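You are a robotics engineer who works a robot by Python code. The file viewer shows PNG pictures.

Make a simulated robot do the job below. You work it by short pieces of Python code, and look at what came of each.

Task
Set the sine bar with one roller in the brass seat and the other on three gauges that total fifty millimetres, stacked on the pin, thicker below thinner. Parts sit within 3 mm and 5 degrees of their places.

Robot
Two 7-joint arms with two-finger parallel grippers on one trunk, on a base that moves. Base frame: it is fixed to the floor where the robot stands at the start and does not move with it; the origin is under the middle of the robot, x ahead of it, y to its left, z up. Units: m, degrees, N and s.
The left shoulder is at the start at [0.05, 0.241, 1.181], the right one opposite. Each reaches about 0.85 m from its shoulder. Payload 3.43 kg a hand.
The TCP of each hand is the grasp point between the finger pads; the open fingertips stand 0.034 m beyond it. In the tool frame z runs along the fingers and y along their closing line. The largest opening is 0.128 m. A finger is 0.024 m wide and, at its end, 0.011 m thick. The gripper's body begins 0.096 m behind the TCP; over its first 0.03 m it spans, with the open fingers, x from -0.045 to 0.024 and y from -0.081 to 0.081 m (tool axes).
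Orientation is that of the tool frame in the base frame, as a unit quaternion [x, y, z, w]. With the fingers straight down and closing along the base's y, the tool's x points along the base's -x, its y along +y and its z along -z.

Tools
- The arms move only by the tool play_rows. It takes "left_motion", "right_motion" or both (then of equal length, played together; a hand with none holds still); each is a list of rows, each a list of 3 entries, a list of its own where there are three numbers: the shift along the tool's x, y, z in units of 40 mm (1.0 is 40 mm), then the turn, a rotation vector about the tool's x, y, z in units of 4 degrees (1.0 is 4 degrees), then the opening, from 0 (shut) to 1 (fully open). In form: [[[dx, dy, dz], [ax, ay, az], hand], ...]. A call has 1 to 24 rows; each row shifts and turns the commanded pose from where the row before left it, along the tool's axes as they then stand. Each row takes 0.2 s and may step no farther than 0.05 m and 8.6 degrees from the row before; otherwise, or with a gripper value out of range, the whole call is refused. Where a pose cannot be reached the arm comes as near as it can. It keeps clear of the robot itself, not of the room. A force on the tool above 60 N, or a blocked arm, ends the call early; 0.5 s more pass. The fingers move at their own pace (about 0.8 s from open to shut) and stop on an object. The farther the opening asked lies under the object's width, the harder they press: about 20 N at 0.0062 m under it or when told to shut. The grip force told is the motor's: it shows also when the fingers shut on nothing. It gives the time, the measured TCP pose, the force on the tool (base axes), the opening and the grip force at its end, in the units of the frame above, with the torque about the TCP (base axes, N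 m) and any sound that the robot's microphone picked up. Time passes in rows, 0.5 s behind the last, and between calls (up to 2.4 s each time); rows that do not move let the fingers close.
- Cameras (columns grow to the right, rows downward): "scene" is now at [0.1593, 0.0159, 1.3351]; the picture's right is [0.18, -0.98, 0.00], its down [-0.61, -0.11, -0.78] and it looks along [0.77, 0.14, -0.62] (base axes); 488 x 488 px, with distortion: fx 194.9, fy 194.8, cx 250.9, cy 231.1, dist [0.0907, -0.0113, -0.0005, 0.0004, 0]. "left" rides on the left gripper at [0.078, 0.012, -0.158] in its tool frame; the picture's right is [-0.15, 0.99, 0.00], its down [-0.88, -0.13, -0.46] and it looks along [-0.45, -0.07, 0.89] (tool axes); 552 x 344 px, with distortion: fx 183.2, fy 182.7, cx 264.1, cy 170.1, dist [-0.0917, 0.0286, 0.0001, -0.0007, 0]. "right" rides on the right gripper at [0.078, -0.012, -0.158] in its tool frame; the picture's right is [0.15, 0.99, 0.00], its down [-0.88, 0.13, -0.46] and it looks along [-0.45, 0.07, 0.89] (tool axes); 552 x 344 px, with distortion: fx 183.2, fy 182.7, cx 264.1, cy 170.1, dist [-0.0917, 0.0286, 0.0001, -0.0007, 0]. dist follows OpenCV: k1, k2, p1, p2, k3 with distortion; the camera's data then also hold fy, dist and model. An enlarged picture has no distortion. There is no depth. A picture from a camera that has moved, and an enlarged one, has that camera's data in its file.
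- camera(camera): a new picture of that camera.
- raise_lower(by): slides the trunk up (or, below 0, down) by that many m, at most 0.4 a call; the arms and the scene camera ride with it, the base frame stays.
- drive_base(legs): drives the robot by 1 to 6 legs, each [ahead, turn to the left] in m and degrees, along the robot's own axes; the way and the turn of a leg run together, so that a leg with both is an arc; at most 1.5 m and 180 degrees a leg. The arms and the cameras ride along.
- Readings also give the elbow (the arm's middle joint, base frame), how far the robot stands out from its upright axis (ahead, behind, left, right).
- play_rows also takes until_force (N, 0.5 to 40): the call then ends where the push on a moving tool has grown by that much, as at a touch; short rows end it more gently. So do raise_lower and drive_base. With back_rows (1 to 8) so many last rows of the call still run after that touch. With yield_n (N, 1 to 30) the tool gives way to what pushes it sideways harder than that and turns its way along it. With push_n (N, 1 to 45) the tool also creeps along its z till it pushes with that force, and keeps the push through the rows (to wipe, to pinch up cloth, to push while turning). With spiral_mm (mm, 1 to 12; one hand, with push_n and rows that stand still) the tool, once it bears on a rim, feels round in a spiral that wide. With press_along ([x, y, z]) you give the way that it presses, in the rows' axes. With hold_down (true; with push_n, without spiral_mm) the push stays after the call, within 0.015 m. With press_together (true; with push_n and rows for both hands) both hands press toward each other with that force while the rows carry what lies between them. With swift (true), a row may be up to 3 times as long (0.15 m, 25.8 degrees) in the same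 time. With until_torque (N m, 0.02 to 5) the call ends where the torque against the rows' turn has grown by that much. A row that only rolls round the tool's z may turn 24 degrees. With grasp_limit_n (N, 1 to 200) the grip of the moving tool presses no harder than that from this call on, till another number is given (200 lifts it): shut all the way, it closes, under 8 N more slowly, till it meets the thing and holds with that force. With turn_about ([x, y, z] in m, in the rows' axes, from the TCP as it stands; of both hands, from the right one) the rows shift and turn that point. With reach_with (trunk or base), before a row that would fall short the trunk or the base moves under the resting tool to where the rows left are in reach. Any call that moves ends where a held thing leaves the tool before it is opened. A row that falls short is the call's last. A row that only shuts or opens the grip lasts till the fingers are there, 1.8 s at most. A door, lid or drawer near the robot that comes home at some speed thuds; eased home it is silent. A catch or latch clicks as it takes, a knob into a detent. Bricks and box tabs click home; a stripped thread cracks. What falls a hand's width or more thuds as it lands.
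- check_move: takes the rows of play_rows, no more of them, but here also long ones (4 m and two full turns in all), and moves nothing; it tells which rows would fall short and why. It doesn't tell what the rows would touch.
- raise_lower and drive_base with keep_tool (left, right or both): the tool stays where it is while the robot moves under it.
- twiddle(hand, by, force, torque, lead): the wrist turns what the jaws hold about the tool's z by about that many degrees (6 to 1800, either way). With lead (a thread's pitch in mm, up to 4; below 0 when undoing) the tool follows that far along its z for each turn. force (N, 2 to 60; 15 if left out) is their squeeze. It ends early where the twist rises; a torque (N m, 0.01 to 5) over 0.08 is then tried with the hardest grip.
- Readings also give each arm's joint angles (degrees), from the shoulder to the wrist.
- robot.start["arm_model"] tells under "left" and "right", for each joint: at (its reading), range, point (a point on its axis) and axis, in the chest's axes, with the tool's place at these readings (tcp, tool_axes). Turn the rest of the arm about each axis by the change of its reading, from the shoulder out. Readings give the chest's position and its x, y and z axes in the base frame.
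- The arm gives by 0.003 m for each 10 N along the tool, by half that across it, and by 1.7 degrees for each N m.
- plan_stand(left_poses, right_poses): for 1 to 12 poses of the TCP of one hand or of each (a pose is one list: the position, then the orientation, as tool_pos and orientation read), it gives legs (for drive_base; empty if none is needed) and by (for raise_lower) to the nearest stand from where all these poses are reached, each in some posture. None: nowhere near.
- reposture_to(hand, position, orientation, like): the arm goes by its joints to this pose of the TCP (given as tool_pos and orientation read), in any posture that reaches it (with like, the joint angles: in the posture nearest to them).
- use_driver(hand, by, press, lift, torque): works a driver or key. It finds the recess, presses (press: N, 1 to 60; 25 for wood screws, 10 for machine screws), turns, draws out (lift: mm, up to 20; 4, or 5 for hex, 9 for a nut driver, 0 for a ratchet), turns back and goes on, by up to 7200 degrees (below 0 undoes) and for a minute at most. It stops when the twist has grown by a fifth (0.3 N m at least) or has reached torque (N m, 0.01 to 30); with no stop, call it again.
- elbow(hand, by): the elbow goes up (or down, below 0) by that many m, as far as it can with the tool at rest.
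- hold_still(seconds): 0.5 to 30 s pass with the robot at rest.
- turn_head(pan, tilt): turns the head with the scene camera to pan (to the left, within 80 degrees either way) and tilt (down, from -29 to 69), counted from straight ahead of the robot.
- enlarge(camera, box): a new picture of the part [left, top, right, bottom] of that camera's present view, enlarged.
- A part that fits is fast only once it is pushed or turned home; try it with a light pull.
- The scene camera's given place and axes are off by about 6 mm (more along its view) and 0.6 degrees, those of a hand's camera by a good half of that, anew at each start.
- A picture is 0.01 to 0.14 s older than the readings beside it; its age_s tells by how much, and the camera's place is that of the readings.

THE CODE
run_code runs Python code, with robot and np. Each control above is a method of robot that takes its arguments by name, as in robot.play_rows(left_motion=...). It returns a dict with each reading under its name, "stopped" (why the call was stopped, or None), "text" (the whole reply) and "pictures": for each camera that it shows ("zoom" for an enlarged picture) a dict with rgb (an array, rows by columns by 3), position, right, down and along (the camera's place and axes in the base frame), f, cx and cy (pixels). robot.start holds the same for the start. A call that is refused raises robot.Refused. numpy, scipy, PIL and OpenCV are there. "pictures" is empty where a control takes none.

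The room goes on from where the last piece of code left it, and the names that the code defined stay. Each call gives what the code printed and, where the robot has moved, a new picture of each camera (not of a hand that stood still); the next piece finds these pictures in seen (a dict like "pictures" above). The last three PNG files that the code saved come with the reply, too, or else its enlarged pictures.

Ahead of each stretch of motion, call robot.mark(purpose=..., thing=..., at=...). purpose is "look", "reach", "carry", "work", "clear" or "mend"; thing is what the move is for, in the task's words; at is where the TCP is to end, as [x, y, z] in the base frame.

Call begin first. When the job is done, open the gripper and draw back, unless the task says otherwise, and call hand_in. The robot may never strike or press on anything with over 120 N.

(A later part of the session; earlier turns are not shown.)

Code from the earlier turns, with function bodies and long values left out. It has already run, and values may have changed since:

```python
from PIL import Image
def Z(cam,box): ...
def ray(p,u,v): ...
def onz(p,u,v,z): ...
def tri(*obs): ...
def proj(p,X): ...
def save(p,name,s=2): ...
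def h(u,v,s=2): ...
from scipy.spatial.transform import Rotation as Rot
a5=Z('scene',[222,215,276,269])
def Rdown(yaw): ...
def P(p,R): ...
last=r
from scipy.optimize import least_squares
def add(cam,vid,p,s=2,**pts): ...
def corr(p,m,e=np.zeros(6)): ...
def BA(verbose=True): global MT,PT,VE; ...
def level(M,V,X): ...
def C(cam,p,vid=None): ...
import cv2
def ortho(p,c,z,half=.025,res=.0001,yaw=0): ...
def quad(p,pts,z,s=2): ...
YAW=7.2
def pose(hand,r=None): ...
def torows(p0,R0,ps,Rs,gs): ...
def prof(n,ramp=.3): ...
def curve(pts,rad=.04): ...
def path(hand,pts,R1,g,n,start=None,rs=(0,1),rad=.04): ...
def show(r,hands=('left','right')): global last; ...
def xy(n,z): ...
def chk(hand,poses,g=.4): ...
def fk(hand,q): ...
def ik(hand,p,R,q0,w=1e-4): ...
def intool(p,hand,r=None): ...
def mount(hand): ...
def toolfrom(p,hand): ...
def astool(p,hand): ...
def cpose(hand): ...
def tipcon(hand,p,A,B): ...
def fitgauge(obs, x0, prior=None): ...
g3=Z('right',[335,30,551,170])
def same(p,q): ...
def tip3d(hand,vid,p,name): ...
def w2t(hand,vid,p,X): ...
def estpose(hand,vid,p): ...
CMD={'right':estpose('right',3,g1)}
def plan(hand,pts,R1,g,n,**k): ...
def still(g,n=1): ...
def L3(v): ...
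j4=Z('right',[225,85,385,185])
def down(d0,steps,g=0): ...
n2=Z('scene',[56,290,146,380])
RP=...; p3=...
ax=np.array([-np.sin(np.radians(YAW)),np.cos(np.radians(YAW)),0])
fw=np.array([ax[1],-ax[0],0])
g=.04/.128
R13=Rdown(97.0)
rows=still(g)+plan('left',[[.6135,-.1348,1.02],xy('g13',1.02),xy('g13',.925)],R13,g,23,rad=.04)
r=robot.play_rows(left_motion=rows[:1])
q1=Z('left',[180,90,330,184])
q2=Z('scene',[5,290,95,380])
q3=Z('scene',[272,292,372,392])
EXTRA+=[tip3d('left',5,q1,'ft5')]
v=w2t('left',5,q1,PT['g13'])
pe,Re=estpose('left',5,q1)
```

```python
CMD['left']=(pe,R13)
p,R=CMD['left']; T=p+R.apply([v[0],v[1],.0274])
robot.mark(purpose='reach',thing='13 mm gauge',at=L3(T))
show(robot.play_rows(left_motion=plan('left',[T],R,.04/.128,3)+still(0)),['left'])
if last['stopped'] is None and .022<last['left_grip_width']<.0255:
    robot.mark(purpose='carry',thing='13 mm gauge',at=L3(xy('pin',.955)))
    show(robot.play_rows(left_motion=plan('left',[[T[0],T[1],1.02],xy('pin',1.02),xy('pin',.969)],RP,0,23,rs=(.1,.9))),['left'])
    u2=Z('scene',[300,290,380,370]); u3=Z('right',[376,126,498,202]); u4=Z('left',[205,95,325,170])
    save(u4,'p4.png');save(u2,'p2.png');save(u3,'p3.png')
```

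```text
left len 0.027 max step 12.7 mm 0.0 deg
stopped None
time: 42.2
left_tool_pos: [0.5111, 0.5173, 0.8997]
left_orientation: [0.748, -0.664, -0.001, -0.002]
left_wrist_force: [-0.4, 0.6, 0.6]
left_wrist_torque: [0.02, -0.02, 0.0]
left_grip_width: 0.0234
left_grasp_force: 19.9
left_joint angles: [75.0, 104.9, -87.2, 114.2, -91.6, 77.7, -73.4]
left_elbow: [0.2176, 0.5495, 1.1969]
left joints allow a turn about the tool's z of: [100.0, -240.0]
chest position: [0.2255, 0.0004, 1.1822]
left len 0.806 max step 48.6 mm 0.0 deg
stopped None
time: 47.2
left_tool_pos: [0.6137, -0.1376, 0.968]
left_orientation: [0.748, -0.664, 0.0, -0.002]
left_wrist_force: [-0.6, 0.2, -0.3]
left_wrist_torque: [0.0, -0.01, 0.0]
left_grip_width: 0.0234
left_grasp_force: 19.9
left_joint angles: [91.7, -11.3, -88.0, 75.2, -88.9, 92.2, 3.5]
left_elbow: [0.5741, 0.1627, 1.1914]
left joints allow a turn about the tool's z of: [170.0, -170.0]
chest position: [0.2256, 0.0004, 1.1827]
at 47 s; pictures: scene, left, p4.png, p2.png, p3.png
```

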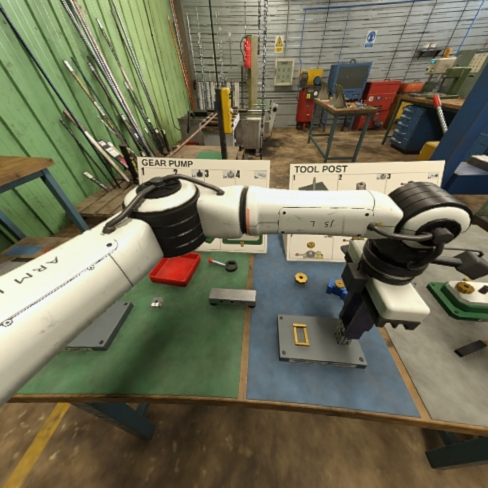

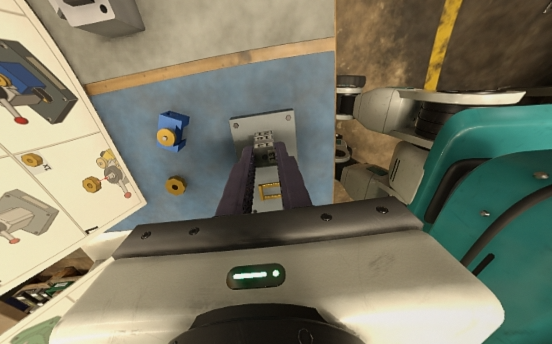

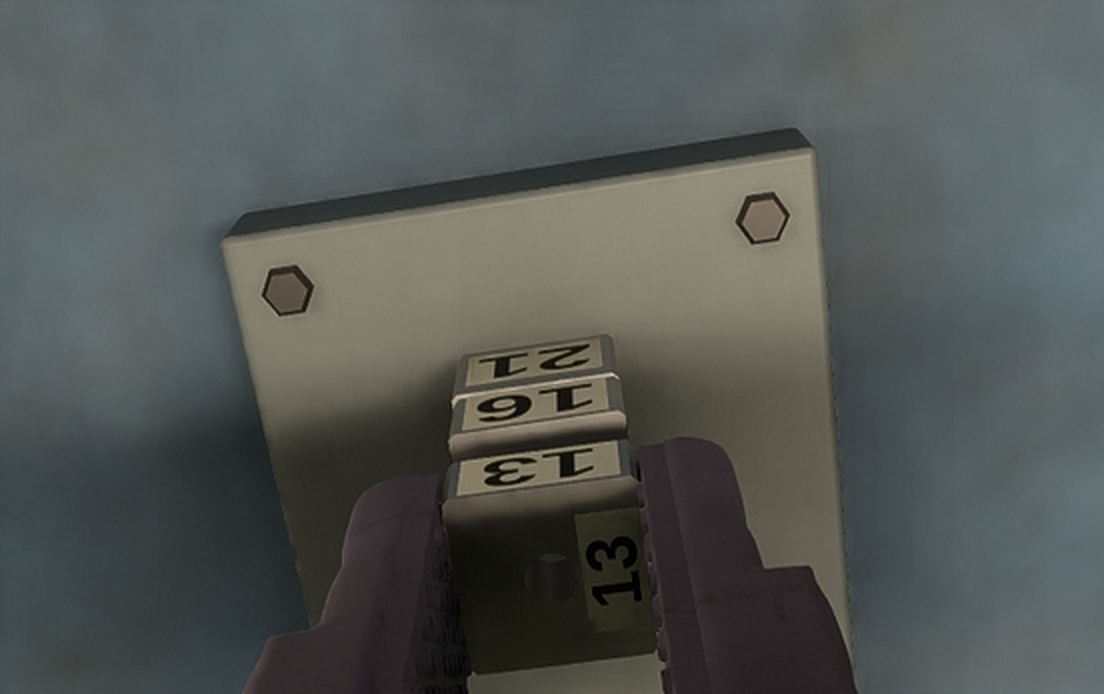

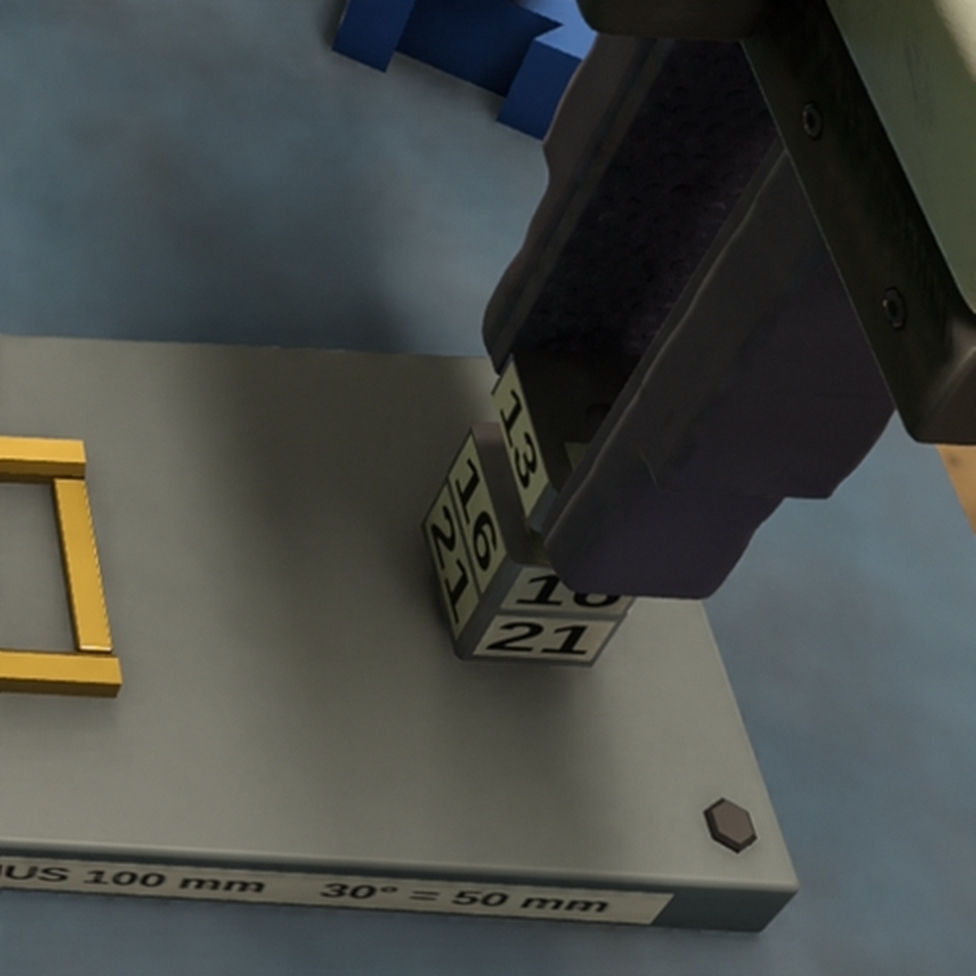

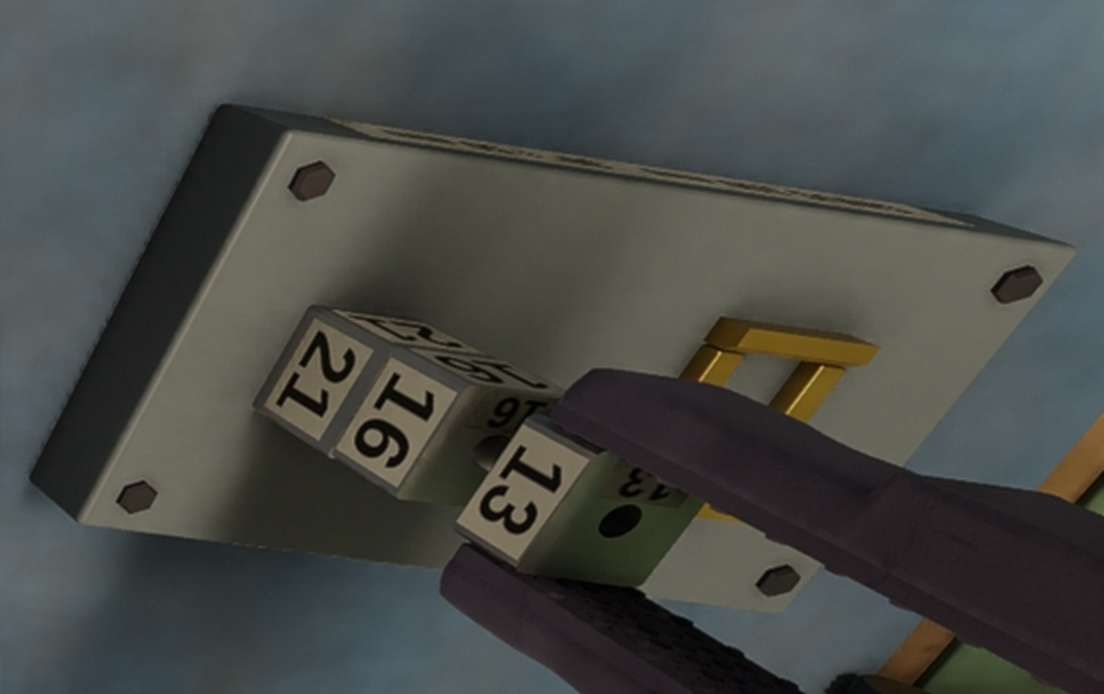

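```python
same(u2,n2); same(u3,p3)
add('left',6,u4,b3=(763,218),b4=(288,291),H3=(551,578),A3=(459,462),B3=(616,441),C3=(620,474),D3=(456,497))
add('right',6,u3,H3=(619.5,521),A3=(458,524),B3=(523,425),C3=(589,459),D3=(519,563))
add('scene',2,u2,E3=(513,360),F3=(547,482))
EXTRA.append(lambda M,V,X:list((X['E3']-X['D3']-.0242*ax)/.0003)+list((X['F3']-X['C3']-.0242*ax)/.0003))
BA(False)
for n in('H3','A3','B3','C3','D3','pin','pb'): print(n,PT[n],w2t('left',6,u4,PT[n])*1000)
pe,Re=estpose('left',6,u4); print(pe,(Re*Rdown(0).inv()).as_euler('ZYX',degrees=True))
```

```text
cam shift [ 0.  -0.1 -0.3]
cam shift [-0.1 -0.1  0. ]
rms 0.4623259364438334 worst [('left', 1, 's3', array([-0.4, -2. ])), ('right', 1, 'pin', array([ 1.6, -0.6])), ('right', 3, 'b4', array([0.2, 1.6]))]
H3 [ 0.6134 -0.135   0.9442] [-0.0397 -0.0153 24.4389]
A3 [ 0.6248 -0.1462  0.9323] [ 12.4903 -10.0084  36.3525]
B3 [ 0.6048 -0.1483  0.9317] [12.1618 10.0826 36.9555]
C3 [ 0.6047 -0.1482  0.9439] [12.0729 10.1549 24.7096]
D3 [ 0.6247 -0.1461  0.9446] [12.3439 -9.9036 24.0048]
pin [ 0.6136 -0.1355  0.9265] [ 0.5597 -0.2361 42.1479]
pb [ 0.6136 -0.1354  0.8822] [ 0.612  -0.1805 86.4596]
[ 0.6133 -0.1351  0.9687] [97.0161 -0.2029 -0.0162]
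at 47 s; pictures: none, as the robot has not moved
```

```python
robot.mark(purpose='carry',thing='13 mm gauge',at=[.6136,-.1356,.956])
show(robot.play_rows(left_motion=down((.65,-.2),[1.5,1.5,1.2,1.2,1.5,1.5,1.5,1.2,1,1,1,1,1]),until_force=5),['left'])
k1=Z('left',[226,125,302,173]); k2=Z('right',[400,146,470,190]); save(k1,'k1.png'); save(k2,'k2.png')
k3=Z('scene',[200,266,264,330]); save(k3,'k3.png')
```

```text
stopped stopped in row 12 (left hand): the force on the tool changed by as much as was asked; the commanded pose now lies on the row's line, as far along as the tool got
time: 50.0
left_tool_pos: [0.6144, -0.1356, 0.9562]
left_orientation: [0.748, -0.664, 0.0, -0.002]
left_wrist_force: [0.0, 0.1, 0.2]
left_wrist_torque: [0.03, -0.03, 0.0]
left_grip_width: 0.0234
left_grasp_force: 20.2
left_joint angles: [90.6, -11.3, -89.0, 75.2, -89.7, 91.2, 3.5]
left_elbow: [0.5776, 0.1592, 1.1853]
left joints allow a turn about the tool's z of: [170.0, -160.0]
chest position: [0.2256, 0.0004, 1.1826]
stopped in row 12 (left hand): the force on the tool changed by as much as was asked; the commanded pose now lies on the row's line, as far along as the tool got
at 50 s; pictures: scene, left, k1.png, k2.png, k3.png
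```

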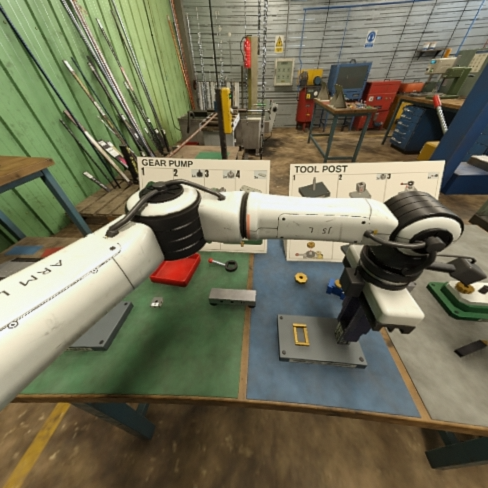

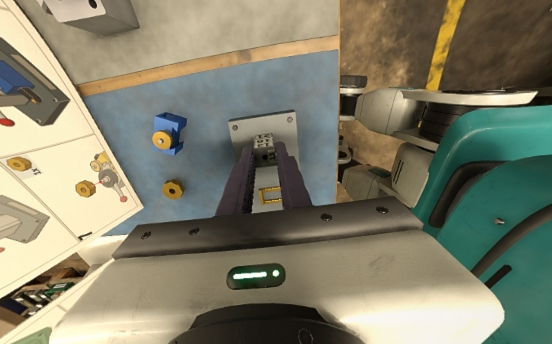

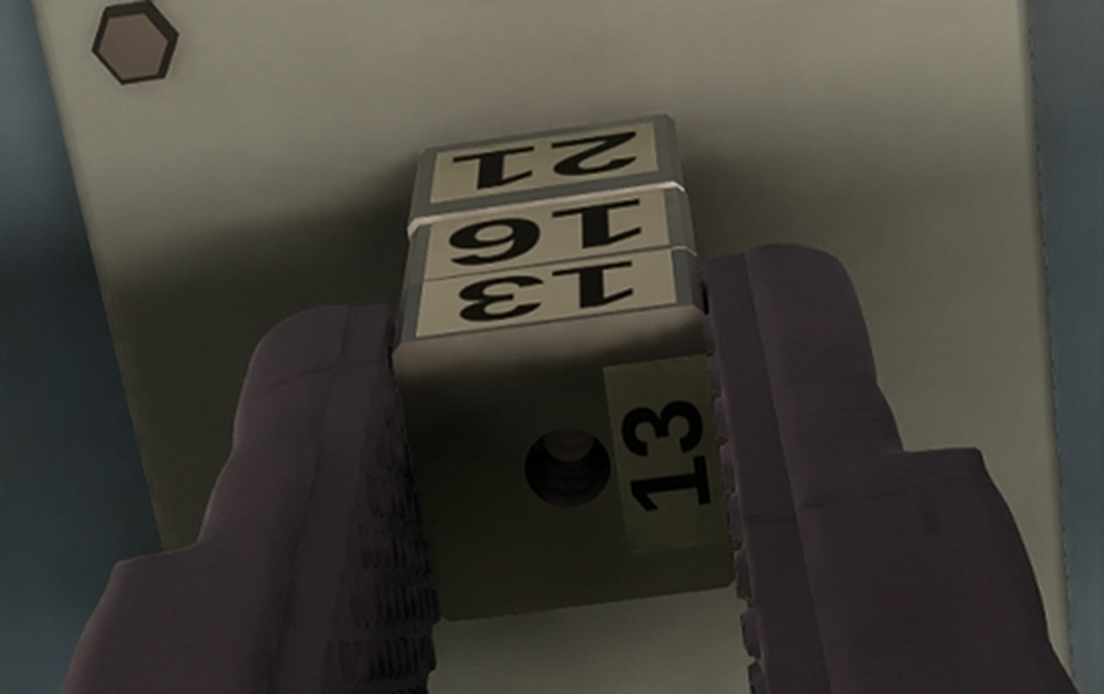

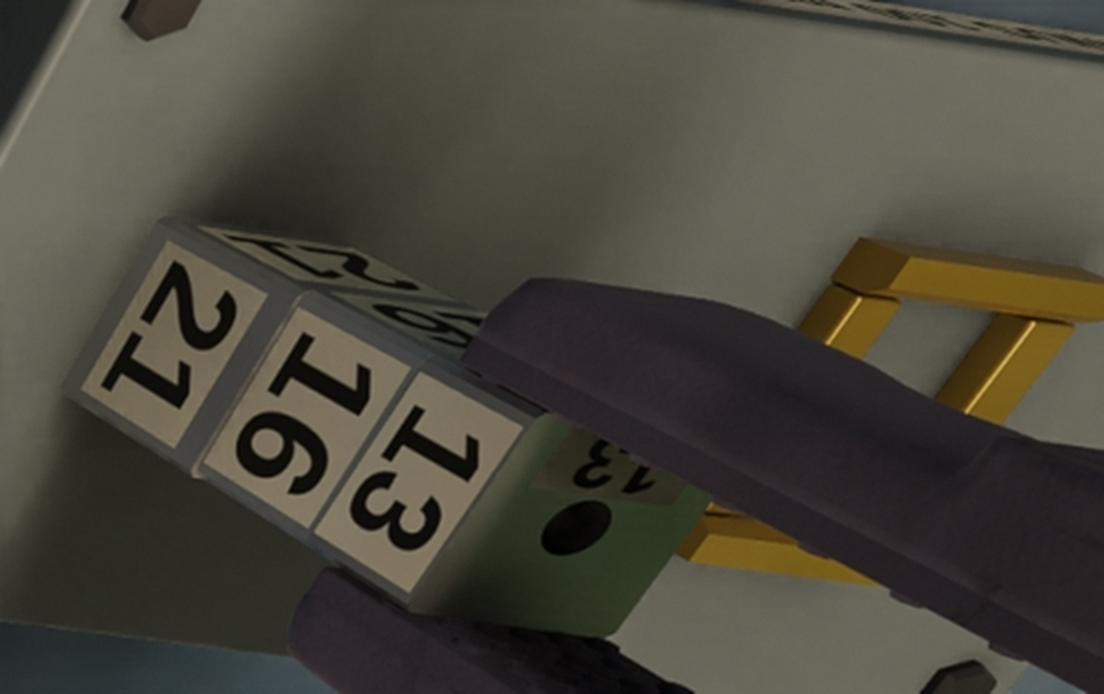

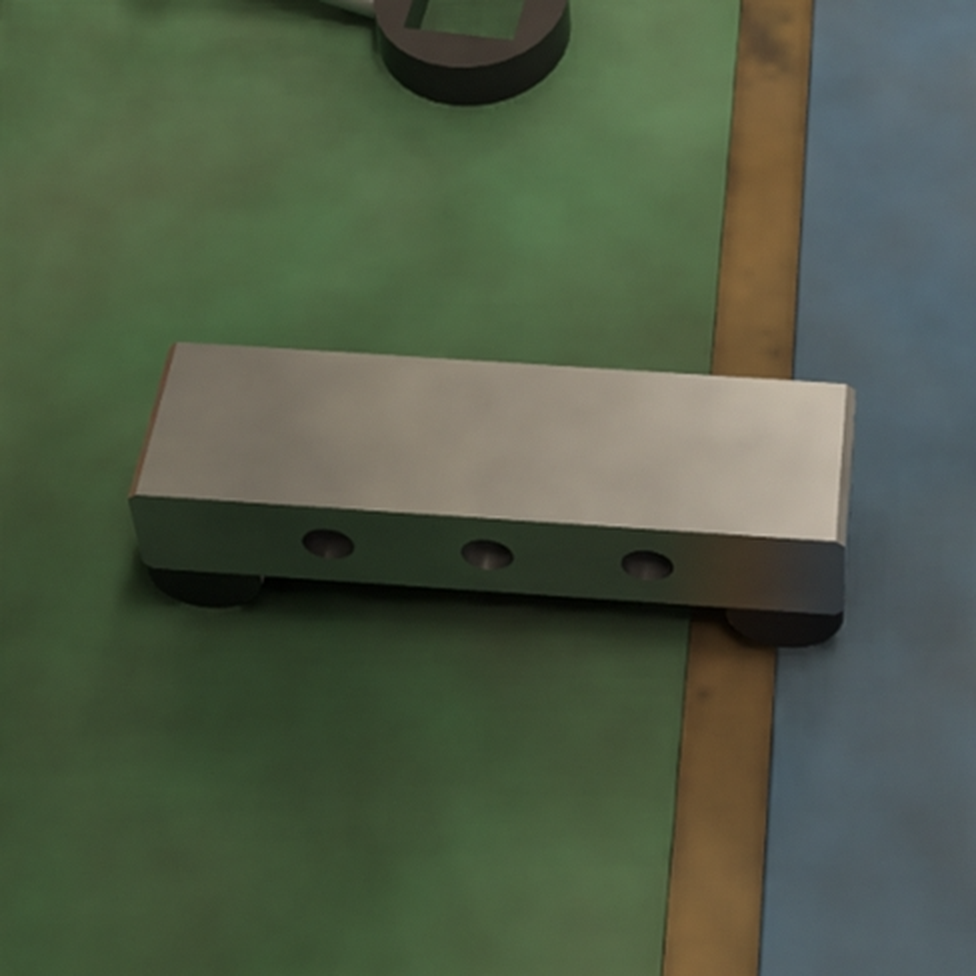

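```python
K=np.array([PT['k%d'%i] for i in(1,2,3,4)]); print(K,K.mean(0))
bd=(K[0]+K[3]-K[1]-K[2])/2; print('len',np.linalg.norm(bd),'yaw',np.degrees(np.arctan2(-bd[0],bd[1])),'slope',np.degrees(bd[2]/.117),'w',np.linalg.norm(K[0]-K[3]),np.linalg.norm(K[1]-K[2]))
def plane(p,c,eu,ev,w,hh,res=.0001):
    U,V=np.meshgrid((np.arange(int(w/res))+.5)*res-w/2,(np.arange(int(hh/res))+.5)*res-hh/2)
    D=np.array(c)+U[...,None]*np.array(eu)+V[...,None]*np.array(ev)-p['position']
    zz=D@p['along']; u=p['cx']+p['f']*(D@p['right'])/zz; v=p['cy']+p['f']*(D@p['down'])/zz
    return cv2.remap(p['rgb'],u.astype('f'),v.astype('f'),cv2.INTER_CUBIC)
def gam(im,g=.6): return (255*(im/255.)**g).astype('uint8')
e=bd.copy(); e[2]=0; e/=np.linalg.norm(e); c=(K[2]+K[3])/2; c[2]=.88
Image.fromarray(gam(np.vstack([plane(C('scene',a5,0),c,-e,[0,0,-1],.14,.05),plane(C('scene',same(k3,n2),2),c,-e,[0,0,-1],.14,.05)]))).save('o.png')
seat=PT['pb']+ax*.0866
Image.fromarray(np.hstack([plane(C('right',j4,4),[*seat[:2],.888],-ax,-fw,.05,.06),plane(C('scene',q3,3),[*seat[:2],.888],-ax,-fw,.05,.06),plane(C('right',g3,3),[*seat[:2],.888],-ax,-fw,.05,.06)])).save('o2.png')
```

```text
[[0.6742 0.1802 0.8958]
 [0.6862 0.0639 0.8961]
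 [0.6559 0.0607 0.8965]
 [0.6444 0.1771 0.8959]] [0.6652 0.1205 0.8961]
len 0.11691390124543702 yaw 5.763908441249209 slope -0.22396605913324863 w 0.029993965904193405 0.03046708391547184
cam shift [-0.1 -0.1 -0.3]
at 50 s; pictures: o.png, o2.png
```

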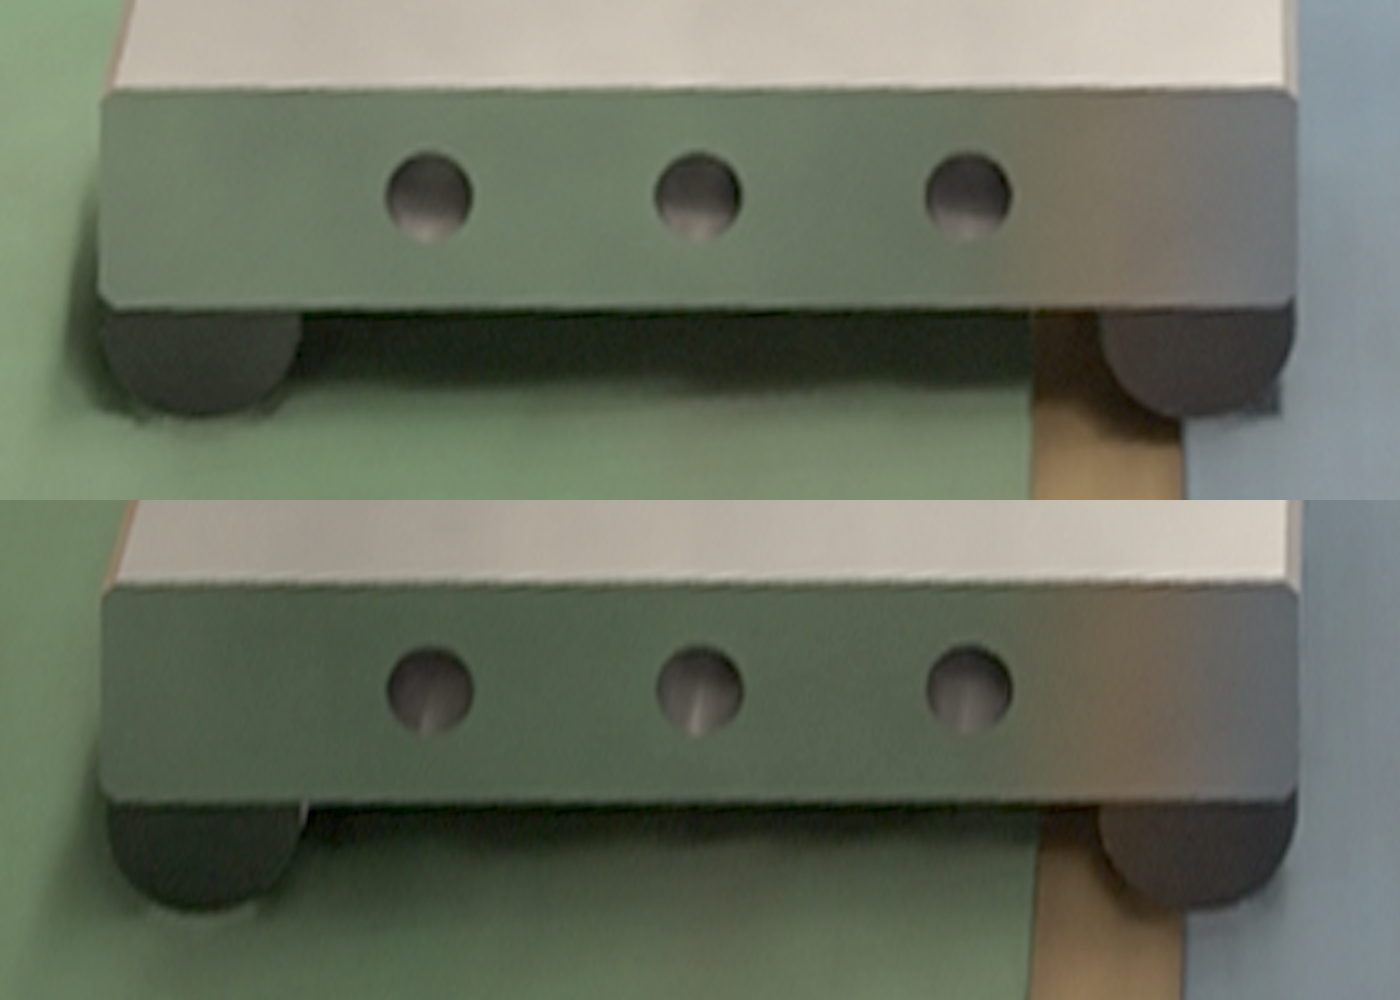

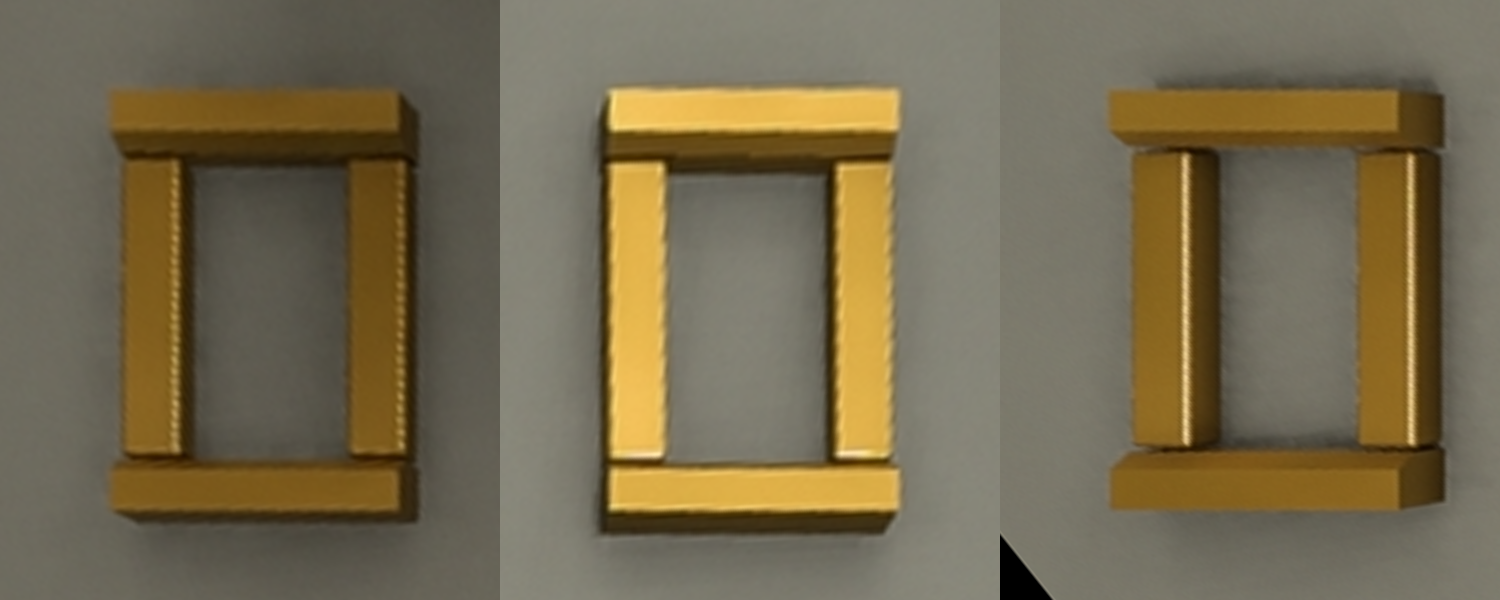

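```python
CMD['left']=(np.array([.6136,-.1357,.9561]),Rdown(97.0))
g=.048/.128; B=K.mean(0); RB=Rdown(95.8)
robot.mark(purpose='clear',thing='13 mm gauge',at=L3(CMD['left'][0]))
r=robot.play_rows(left_motion=still(g)); print(r['stopped'],r['left_grip_width'])
robot.mark(purpose='reach',thing='sine bar',at=[float(B[0]),float(B[1]),.904])
show(robot.play_rows(left_motion=plan('left',[[.6136,-.1357,1.0],[B[0],B[1],.99],[B[0],B[1],.94]],RB,g,12,rad=.03)),['left'])
w1=Z('left',[170,85,360,205]); w2=Z('scene',[195,250,275,330]); w3=Z('scene',[272,292,372,392]); save(w1,'w1.png'); save(w2,'w2.png'); save(w3,'w3.png')
```

```text
None 0.0478
left len 0.336 max step 38.7 mm 0.1 deg
stopped None
time: 53.6
left_tool_pos: [0.6632, 0.12, 0.9422]
left_orientation: [0.742, -0.67, 0.0, -0.002]
left_wrist_force: [-0.5, -0.1, -0.6]
left_wrist_torque: [0.01, 0.01, -0.03]
left_grip_width: 0.0478
left_grasp_force: 0.1
left_joint angles: [87.2, 33.5, -87.7, 104.2, -92.3, 91.4, -13.5]
left_elbow: [0.5453, 0.3945, 1.1713]
left joints allow a turn about the tool's z of: [150.0, -180.0]
chest position: [0.2256, 0.0004, 1.1827]
at 54 s; pictures: scene, left, w1.png, w2.png, w3.png
```

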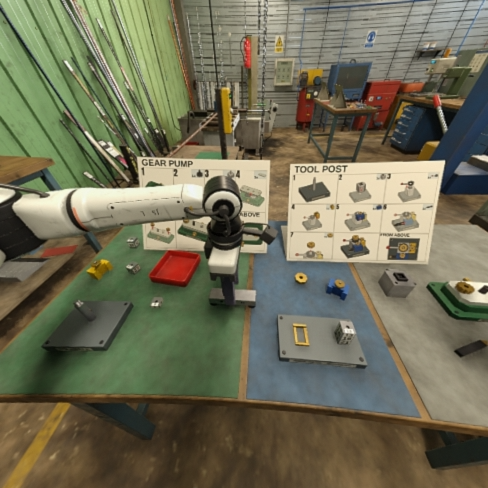

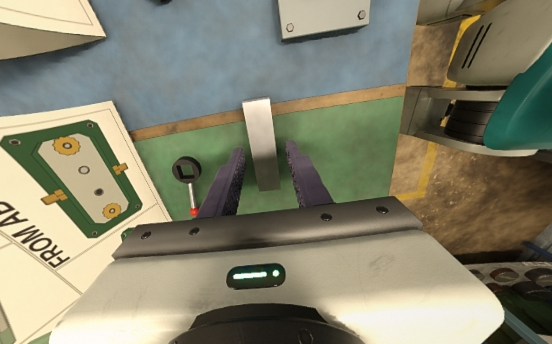

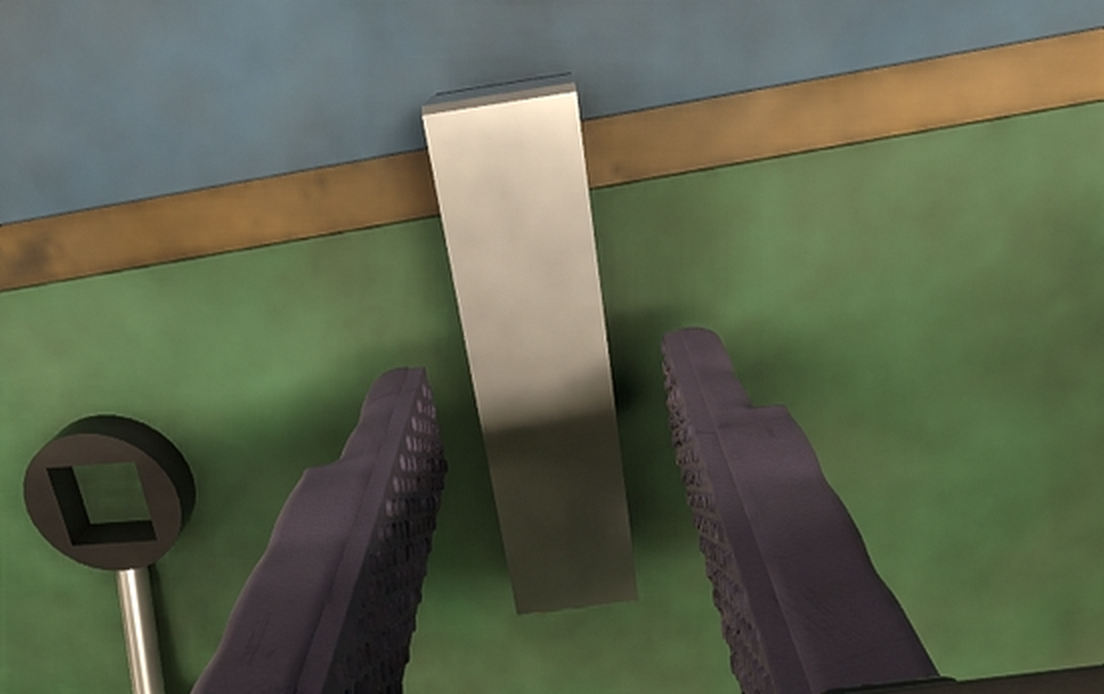

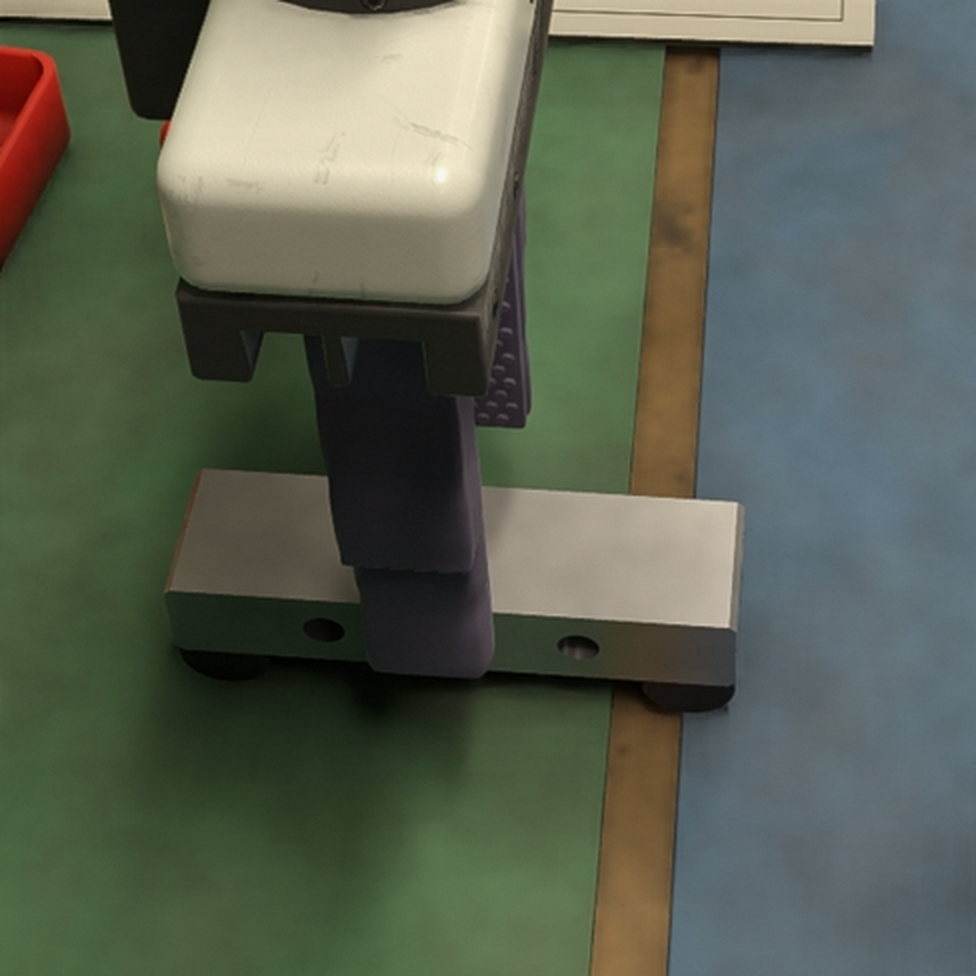

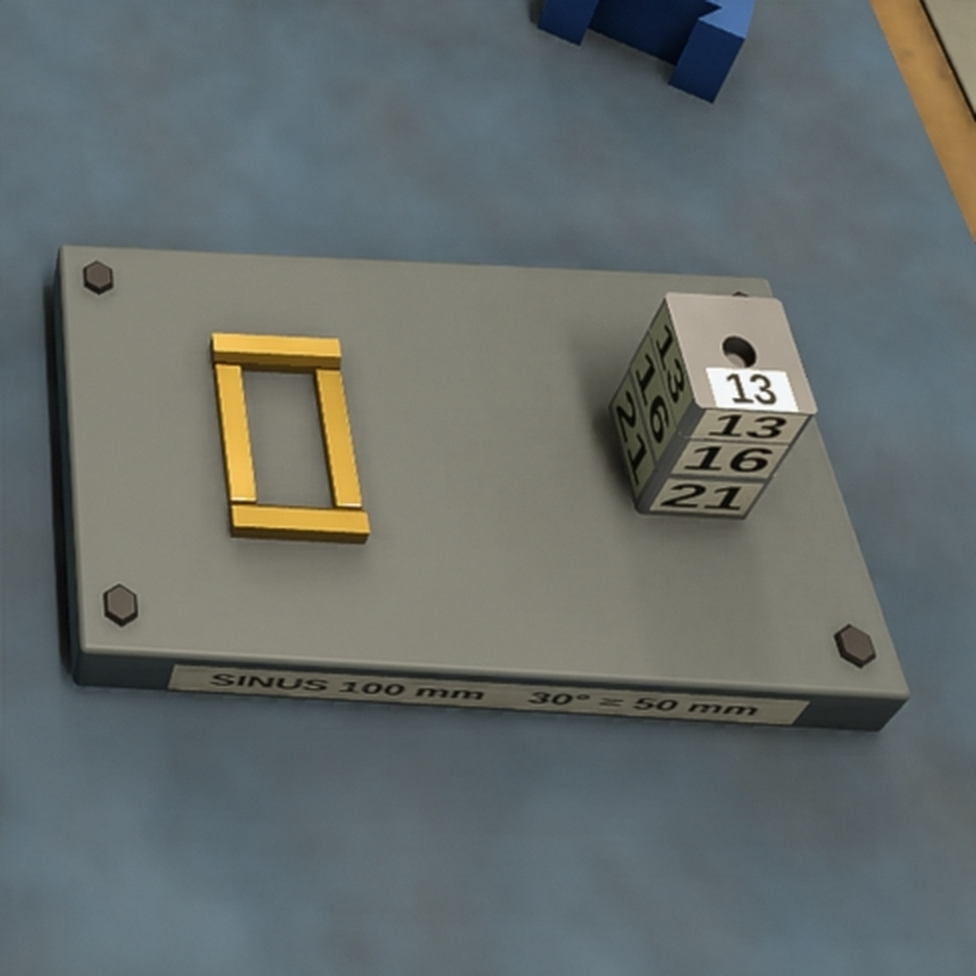

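```python
same(w2,n2)
add('left',7,w1,k1=(517,614),k2=(422,115),k3=(577,91),k4=(638,600),ft6=(424,368))
add('scene',2,w2,k1=(202,470),k2=(738,502),k3=(730,628),k4=(169,591),ft6=(525,427))
EXTRA+=[tip3d('left',7,w1,'ft6')]
BA(False)
K=np.array([PT['k%d'%i] for i in(1,2,3,4)]); Kt=np.array([w2t('left',7,w1,k) for k in K]); print(K,Kt*1000,Kt.mean(0)*1000)
pe,Re=estpose('left',7,w1); print(pe,(Re*Rdown(0).inv()).as_euler('ZYX',degrees=True))
RT=Rot.from_rotvec(-np.radians(30)*fw)*Rdown(90+YAW); print(RT.apply([1,0,0]),RT.apply([0,0,1]))
seat=np.r_[(PT['pb']+ax*.0862)[:2],.8817+.010]
TP=seat-RT.apply([-.05,0,.032]); print(TP)
chk('left',[([*B[:2],.904],RB),([*B[:2],.99],RB),(TP+[0,0,.04],RT),(TP,RT),(TP-RT.apply([0,0,.08]),RT)])
```

```text
cam shift [-0.1 -0.1 -0.3]
rms 0.469261665048023 worst [('left', 1, 's3', array([-0.4, -2. ])), ('left', 1, 's1', array([0.1, 1.6])), ('right', 1, 'pin', array([ 1.6, -0.6]))]
[[0.6746 0.1805 0.8955]
 [0.6864 0.0639 0.896 ]
 [0.6563 0.0608 0.8961]
 [0.6448 0.1774 0.8955]] [[-58.4138 -16.9048  45.6879]
 [ 58.7801 -16.657   44.8984]
 [ 58.7809  13.6023  44.6395]
 [-58.3954  13.0491  45.4934]] [ 0.188  -1.7276 45.1798]
[0.6636 0.1205 0.941 ] [95.9333 -0.1211 -0.2534]
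[ 0.1085 -0.8592  0.5   ] [ 0.0627 -0.4961 -0.866 ]
[ 0.6063 -0.0769  0.9444]
every row is in reach
at 54 s; pictures: scene
```

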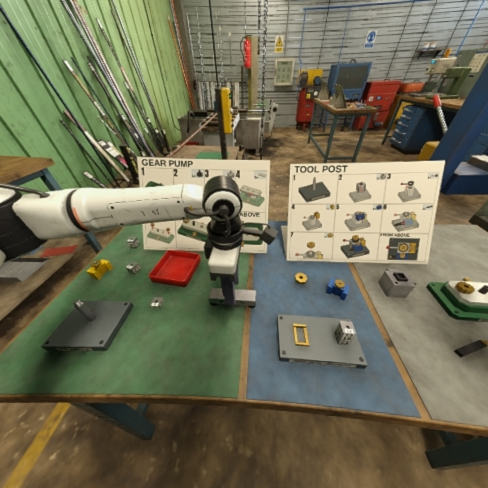

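```python
CMD['left']=(pe,RB); v=Kt.mean(0)
p,R=CMD['left']; T=p+R.apply([v[0],v[1]+.0002,.0372])
robot.mark(purpose='reach',thing='sine bar',at=L3(T))
show(robot.play_rows(left_motion=plan('left',[T],R,.048/.128,4)+still(0)),['left'])
if last['stopped'] is None and .027<last['left_grip_width']<.0315:
    x0=Z('left',[190,80,350,215])
    robot.mark(purpose='carry',thing='sine bar',at=L3(TP))
    show(robot.play_rows(left_motion=plan('left',[[T[0],T[1],.985],[TP[0],TP[1],.985],TP+[0,0,.013]],RT,0,15,rs=(.15,.8),rad=.035)),['left'])
    x1=Z('left',[190,80,350,215]); x2=Z('scene',[272,280,372,380]); x3=Z('right',[376,126,510,210])
    save(x1,'x1.png');save(x2,'x2.png');save(x3,'x3.png')
```

```text
left len 0.037 max step 12.7 mm 0.0 deg
stopped None
time: 55.6
left_tool_pos: [0.6652, 0.1193, 0.9051]
left_orientation: [0.742, -0.67, 0.0, -0.002]
left_wrist_force: [0.7, 0.1, 0.0]
left_wrist_torque: [0.03, 0.03, -0.02]
left_grip_width: 0.0299
left_grasp_force: 19.6
left_joint angles: [83.6, 33.1, -90.0, 103.1, -96.3, 88.0, -14.0]
left_elbow: [0.5441, 0.3935, 1.1554]
left joints allow a turn about the tool's z of: [150.0, -190.0]
chest position: [0.2256, 0.0004, 1.1827]
left len 0.294 max step 27.1 mm 4.3 deg
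stopped None
time: 59.1
left_tool_pos: [0.6075, -0.0785, 0.9566]
left_orientation: [0.726, -0.638, 0.195, 0.168]
left_wrist_force: [-0.2, -0.7, -6.4]
left_wrist_torque: [0.07, -0.02, 0.01]
left_grip_width: 0.0299
left_grasp_force: 20.1
left_joint angles: [78.8, 21.5, -82.5, 111.7, -102.4, 67.3, 7.0]
left_elbow: [0.5659, 0.3366, 1.1292]
left joints allow a turn about the tool's z of: [180.0, -190.0]
chest position: [0.226, 0.0003, 1.1823]
at 59 s; pictures: scene, left, x1.png, x2.png, x3.png
```

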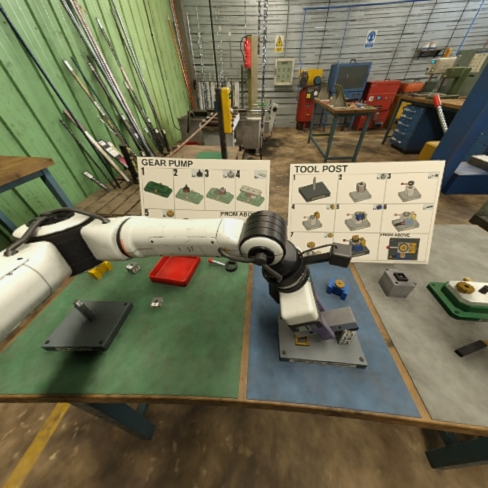

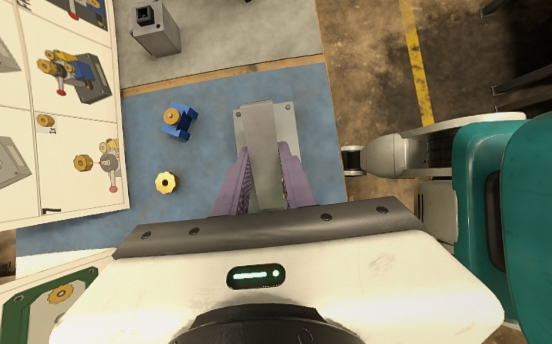

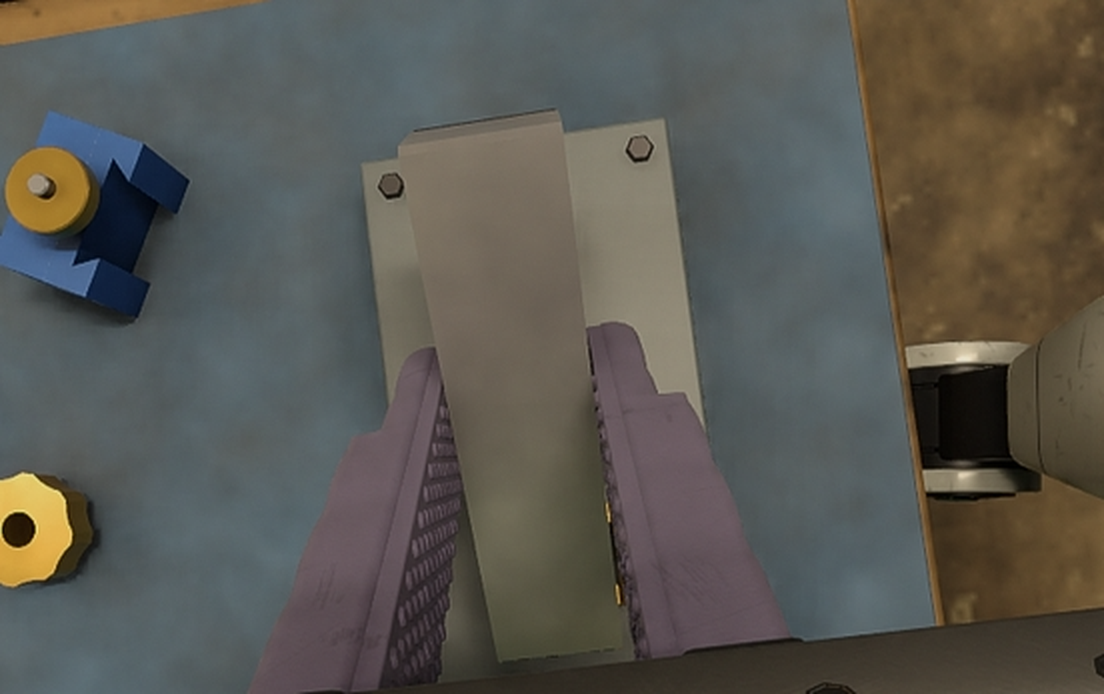

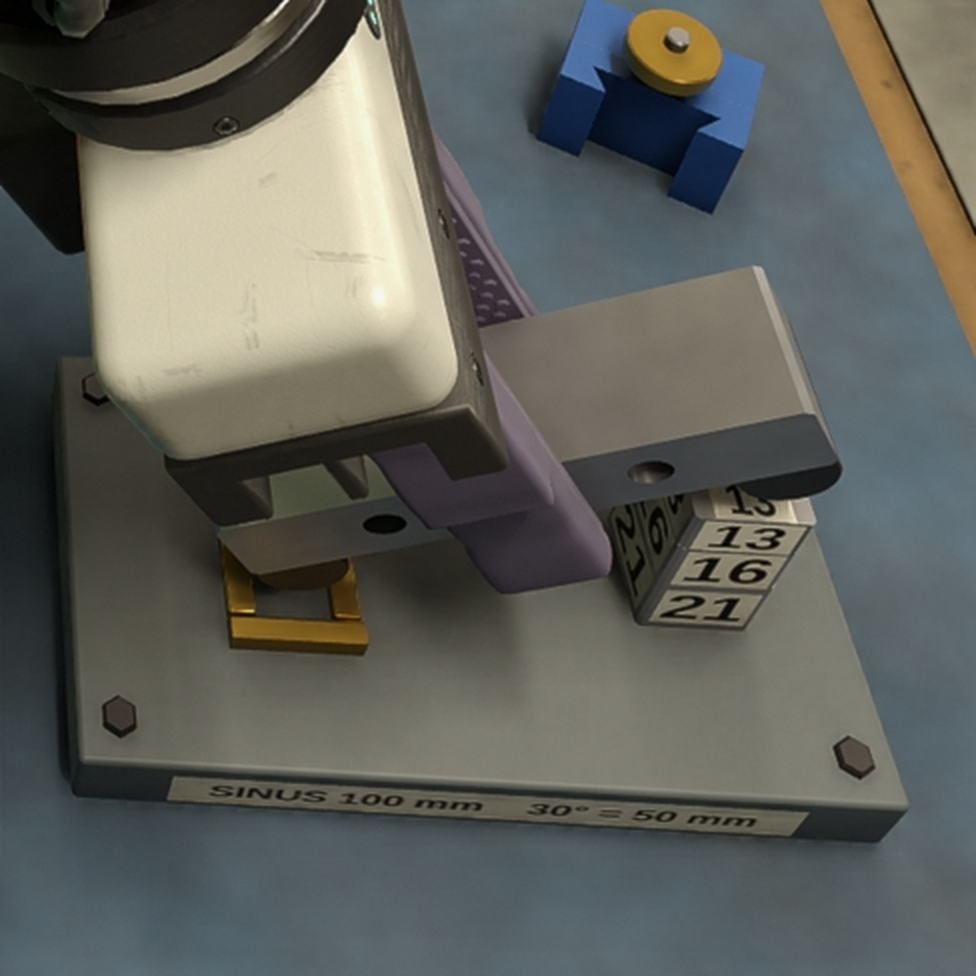

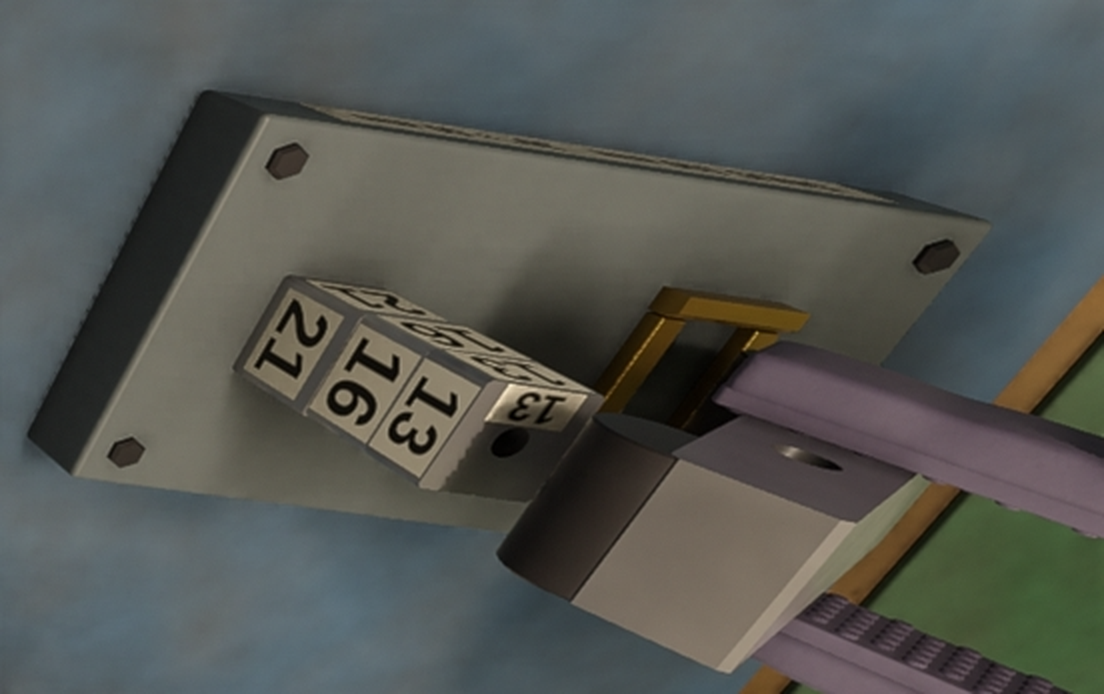

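```python
add('left',8,x1,b3=(639,148),b4=(391,186),m2=(399,158),m3=(562,134))
add('scene',4,x2,b2=(119,716),b3=(854,756),m2=(750,266),m3=(805,414),mh=(651,472))
add('right',7,x3,b2=(939,257),b3=(289,161),b4=(127,452),m2=(730,672),m3=(857,521),mh=(810,458))
BA(False)
BM=dict(k1=[-.05855,-.015,0],k2=[.05855,-.015,0],k3=[.05855,.015,0],k4=[-.05855,.015,0],h1=[-.027,.015,.011],h2=[0,.015,.011],h3=[.027,.015,.011])
def fitbar(obs):
    def f(x):
        R=Rot.from_rotvec(x[3:])*RT
        return np.ravel([proj(p,x[:3]+R.apply(BM[n]))-h(*q) for p,d in obs for n,q in d.items()])
    s=least_squares(f,np.r_[TP,0,0,0],x_scale=.001); R=Rot.from_rotvec(s.x[3:])*RT
    print('rms',s.fun.std(),'rot err about fw,ax,z',np.degrees([s.x[3:]@fw,s.x[3:]@ax,s.x[5]]))
    seat=np.r_[(PT['pb']+ax*.0862)[:2],.8817+.010]; top=np.r_[PT['pb'][:2],.8817+.060]
    for n,m,t in(('seat',[-.05,0,.024],seat),('stack',[.05,0,.024],top)):
        d=s.x[:3]+R.apply(m)-t; print(n,'off fw,ax,z',np.array([d@fw,d@ax,d[2]])*1000)
    return s.x[:3],R
bp,bR=fitbar([(C('left',x1,8),dict(k2=(399,158),k3=(562,134),k1=(499,662),k4=(624,648))),(C('scene',x2,4),dict(k2=(750,266),k3=(805,414),h3=(651,472),h1=(384,523))),(C('right',x3,7),dict(k2=(730,672),k3=(857,521),h3=(810,458)))])
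print(w2t('left',8,x1,bp)*1000, PT['pb'])
```

```text
rms 0.46911639568330366 worst [('left', 1, 's3', array([-0.4, -2. ])), ('left', 1, 's1', array([0.1, 1.6])), ('right', 1, 'pin', array([ 1.6, -0.6]))]
rms 0.457845859530096 rot err about fw,ax,z [ 0.3324 -0.2594  0.2485]
seat off fw,ax,z [ 1.5558  1.6768 12.3745]
stack off fw,ax,z [ 1.7067  0.9859 11.8715]
[-0.9529  0.1017  8.1841] [ 0.6138 -0.1354  0.8823]
at 59 s; pictures: none, as the robot has not moved
```

```python
pe,Re=estpose('left',8,x1)
dR=RT*bR.inv(); seat=np.r_[(PT['pb']+ax*.0862)[:2],.8817+.010]
rl=bp+bR.apply([-.05,0,.024]); pf=seat+dR.apply(pe-rl); Rf=dR*Re
hs=[10.8,9,7.5,6,4.5,3.2,2,1,0,-1,-2,-3]
ps=[pf+[0,0,z/1000] for z in hs]; ps[0][:2]=pe[:2]+.65*(pf-pe)[:2]
rows=torows(pe,Re,ps,[Rf]*len(hs),[0]*len(hs))
robot.mark(purpose='carry',thing='sine bar',at=L3(pf))
show(robot.play_rows(left_motion=rows,until_force=7),['left']); print(pf)
y1=Z('left',[190,80,350,215]); y2=Z('scene',[272,280,372,380]); y3=Z('right',[376,126,510,210])
save(y1,'x1.png');save(y2,'x2.png');save(y3,'x3.png')
```

```text
stopped stopped in row 12 (left hand): the force on the tool changed by as much as was asked; the commanded pose now lies on the row's line, as far along as the tool got
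time: 62.1
left_tool_pos: [0.6062, -0.0778, 0.945]
left_orientation: [0.724, -0.64, 0.193, 0.173]
left_wrist_force: [-0.9, -0.3, -6.2]
left_wrist_torque: [0.15, 0.0, -0.02]
left_grip_width: 0.0299
left_grasp_force: 20.2
left_joint angles: [77.5, 21.6, -83.2, 111.2, -103.0, 66.2, 5.9]
left_elbow: [0.5652, 0.3354, 1.1244]
left joints allow a turn about the tool's z of: [180.0, -190.0]
chest position: [0.2258, 0.0004, 1.1823]
stopped in row 12 (left hand): the force on the tool changed by as much as was asked; the commanded pose now lies on the row's line, as far along as the tool got
[ 0.6066 -0.0777  0.945 ]
at 62 s; pictures: scene, left, x1.png, x2.png, x3.png
```

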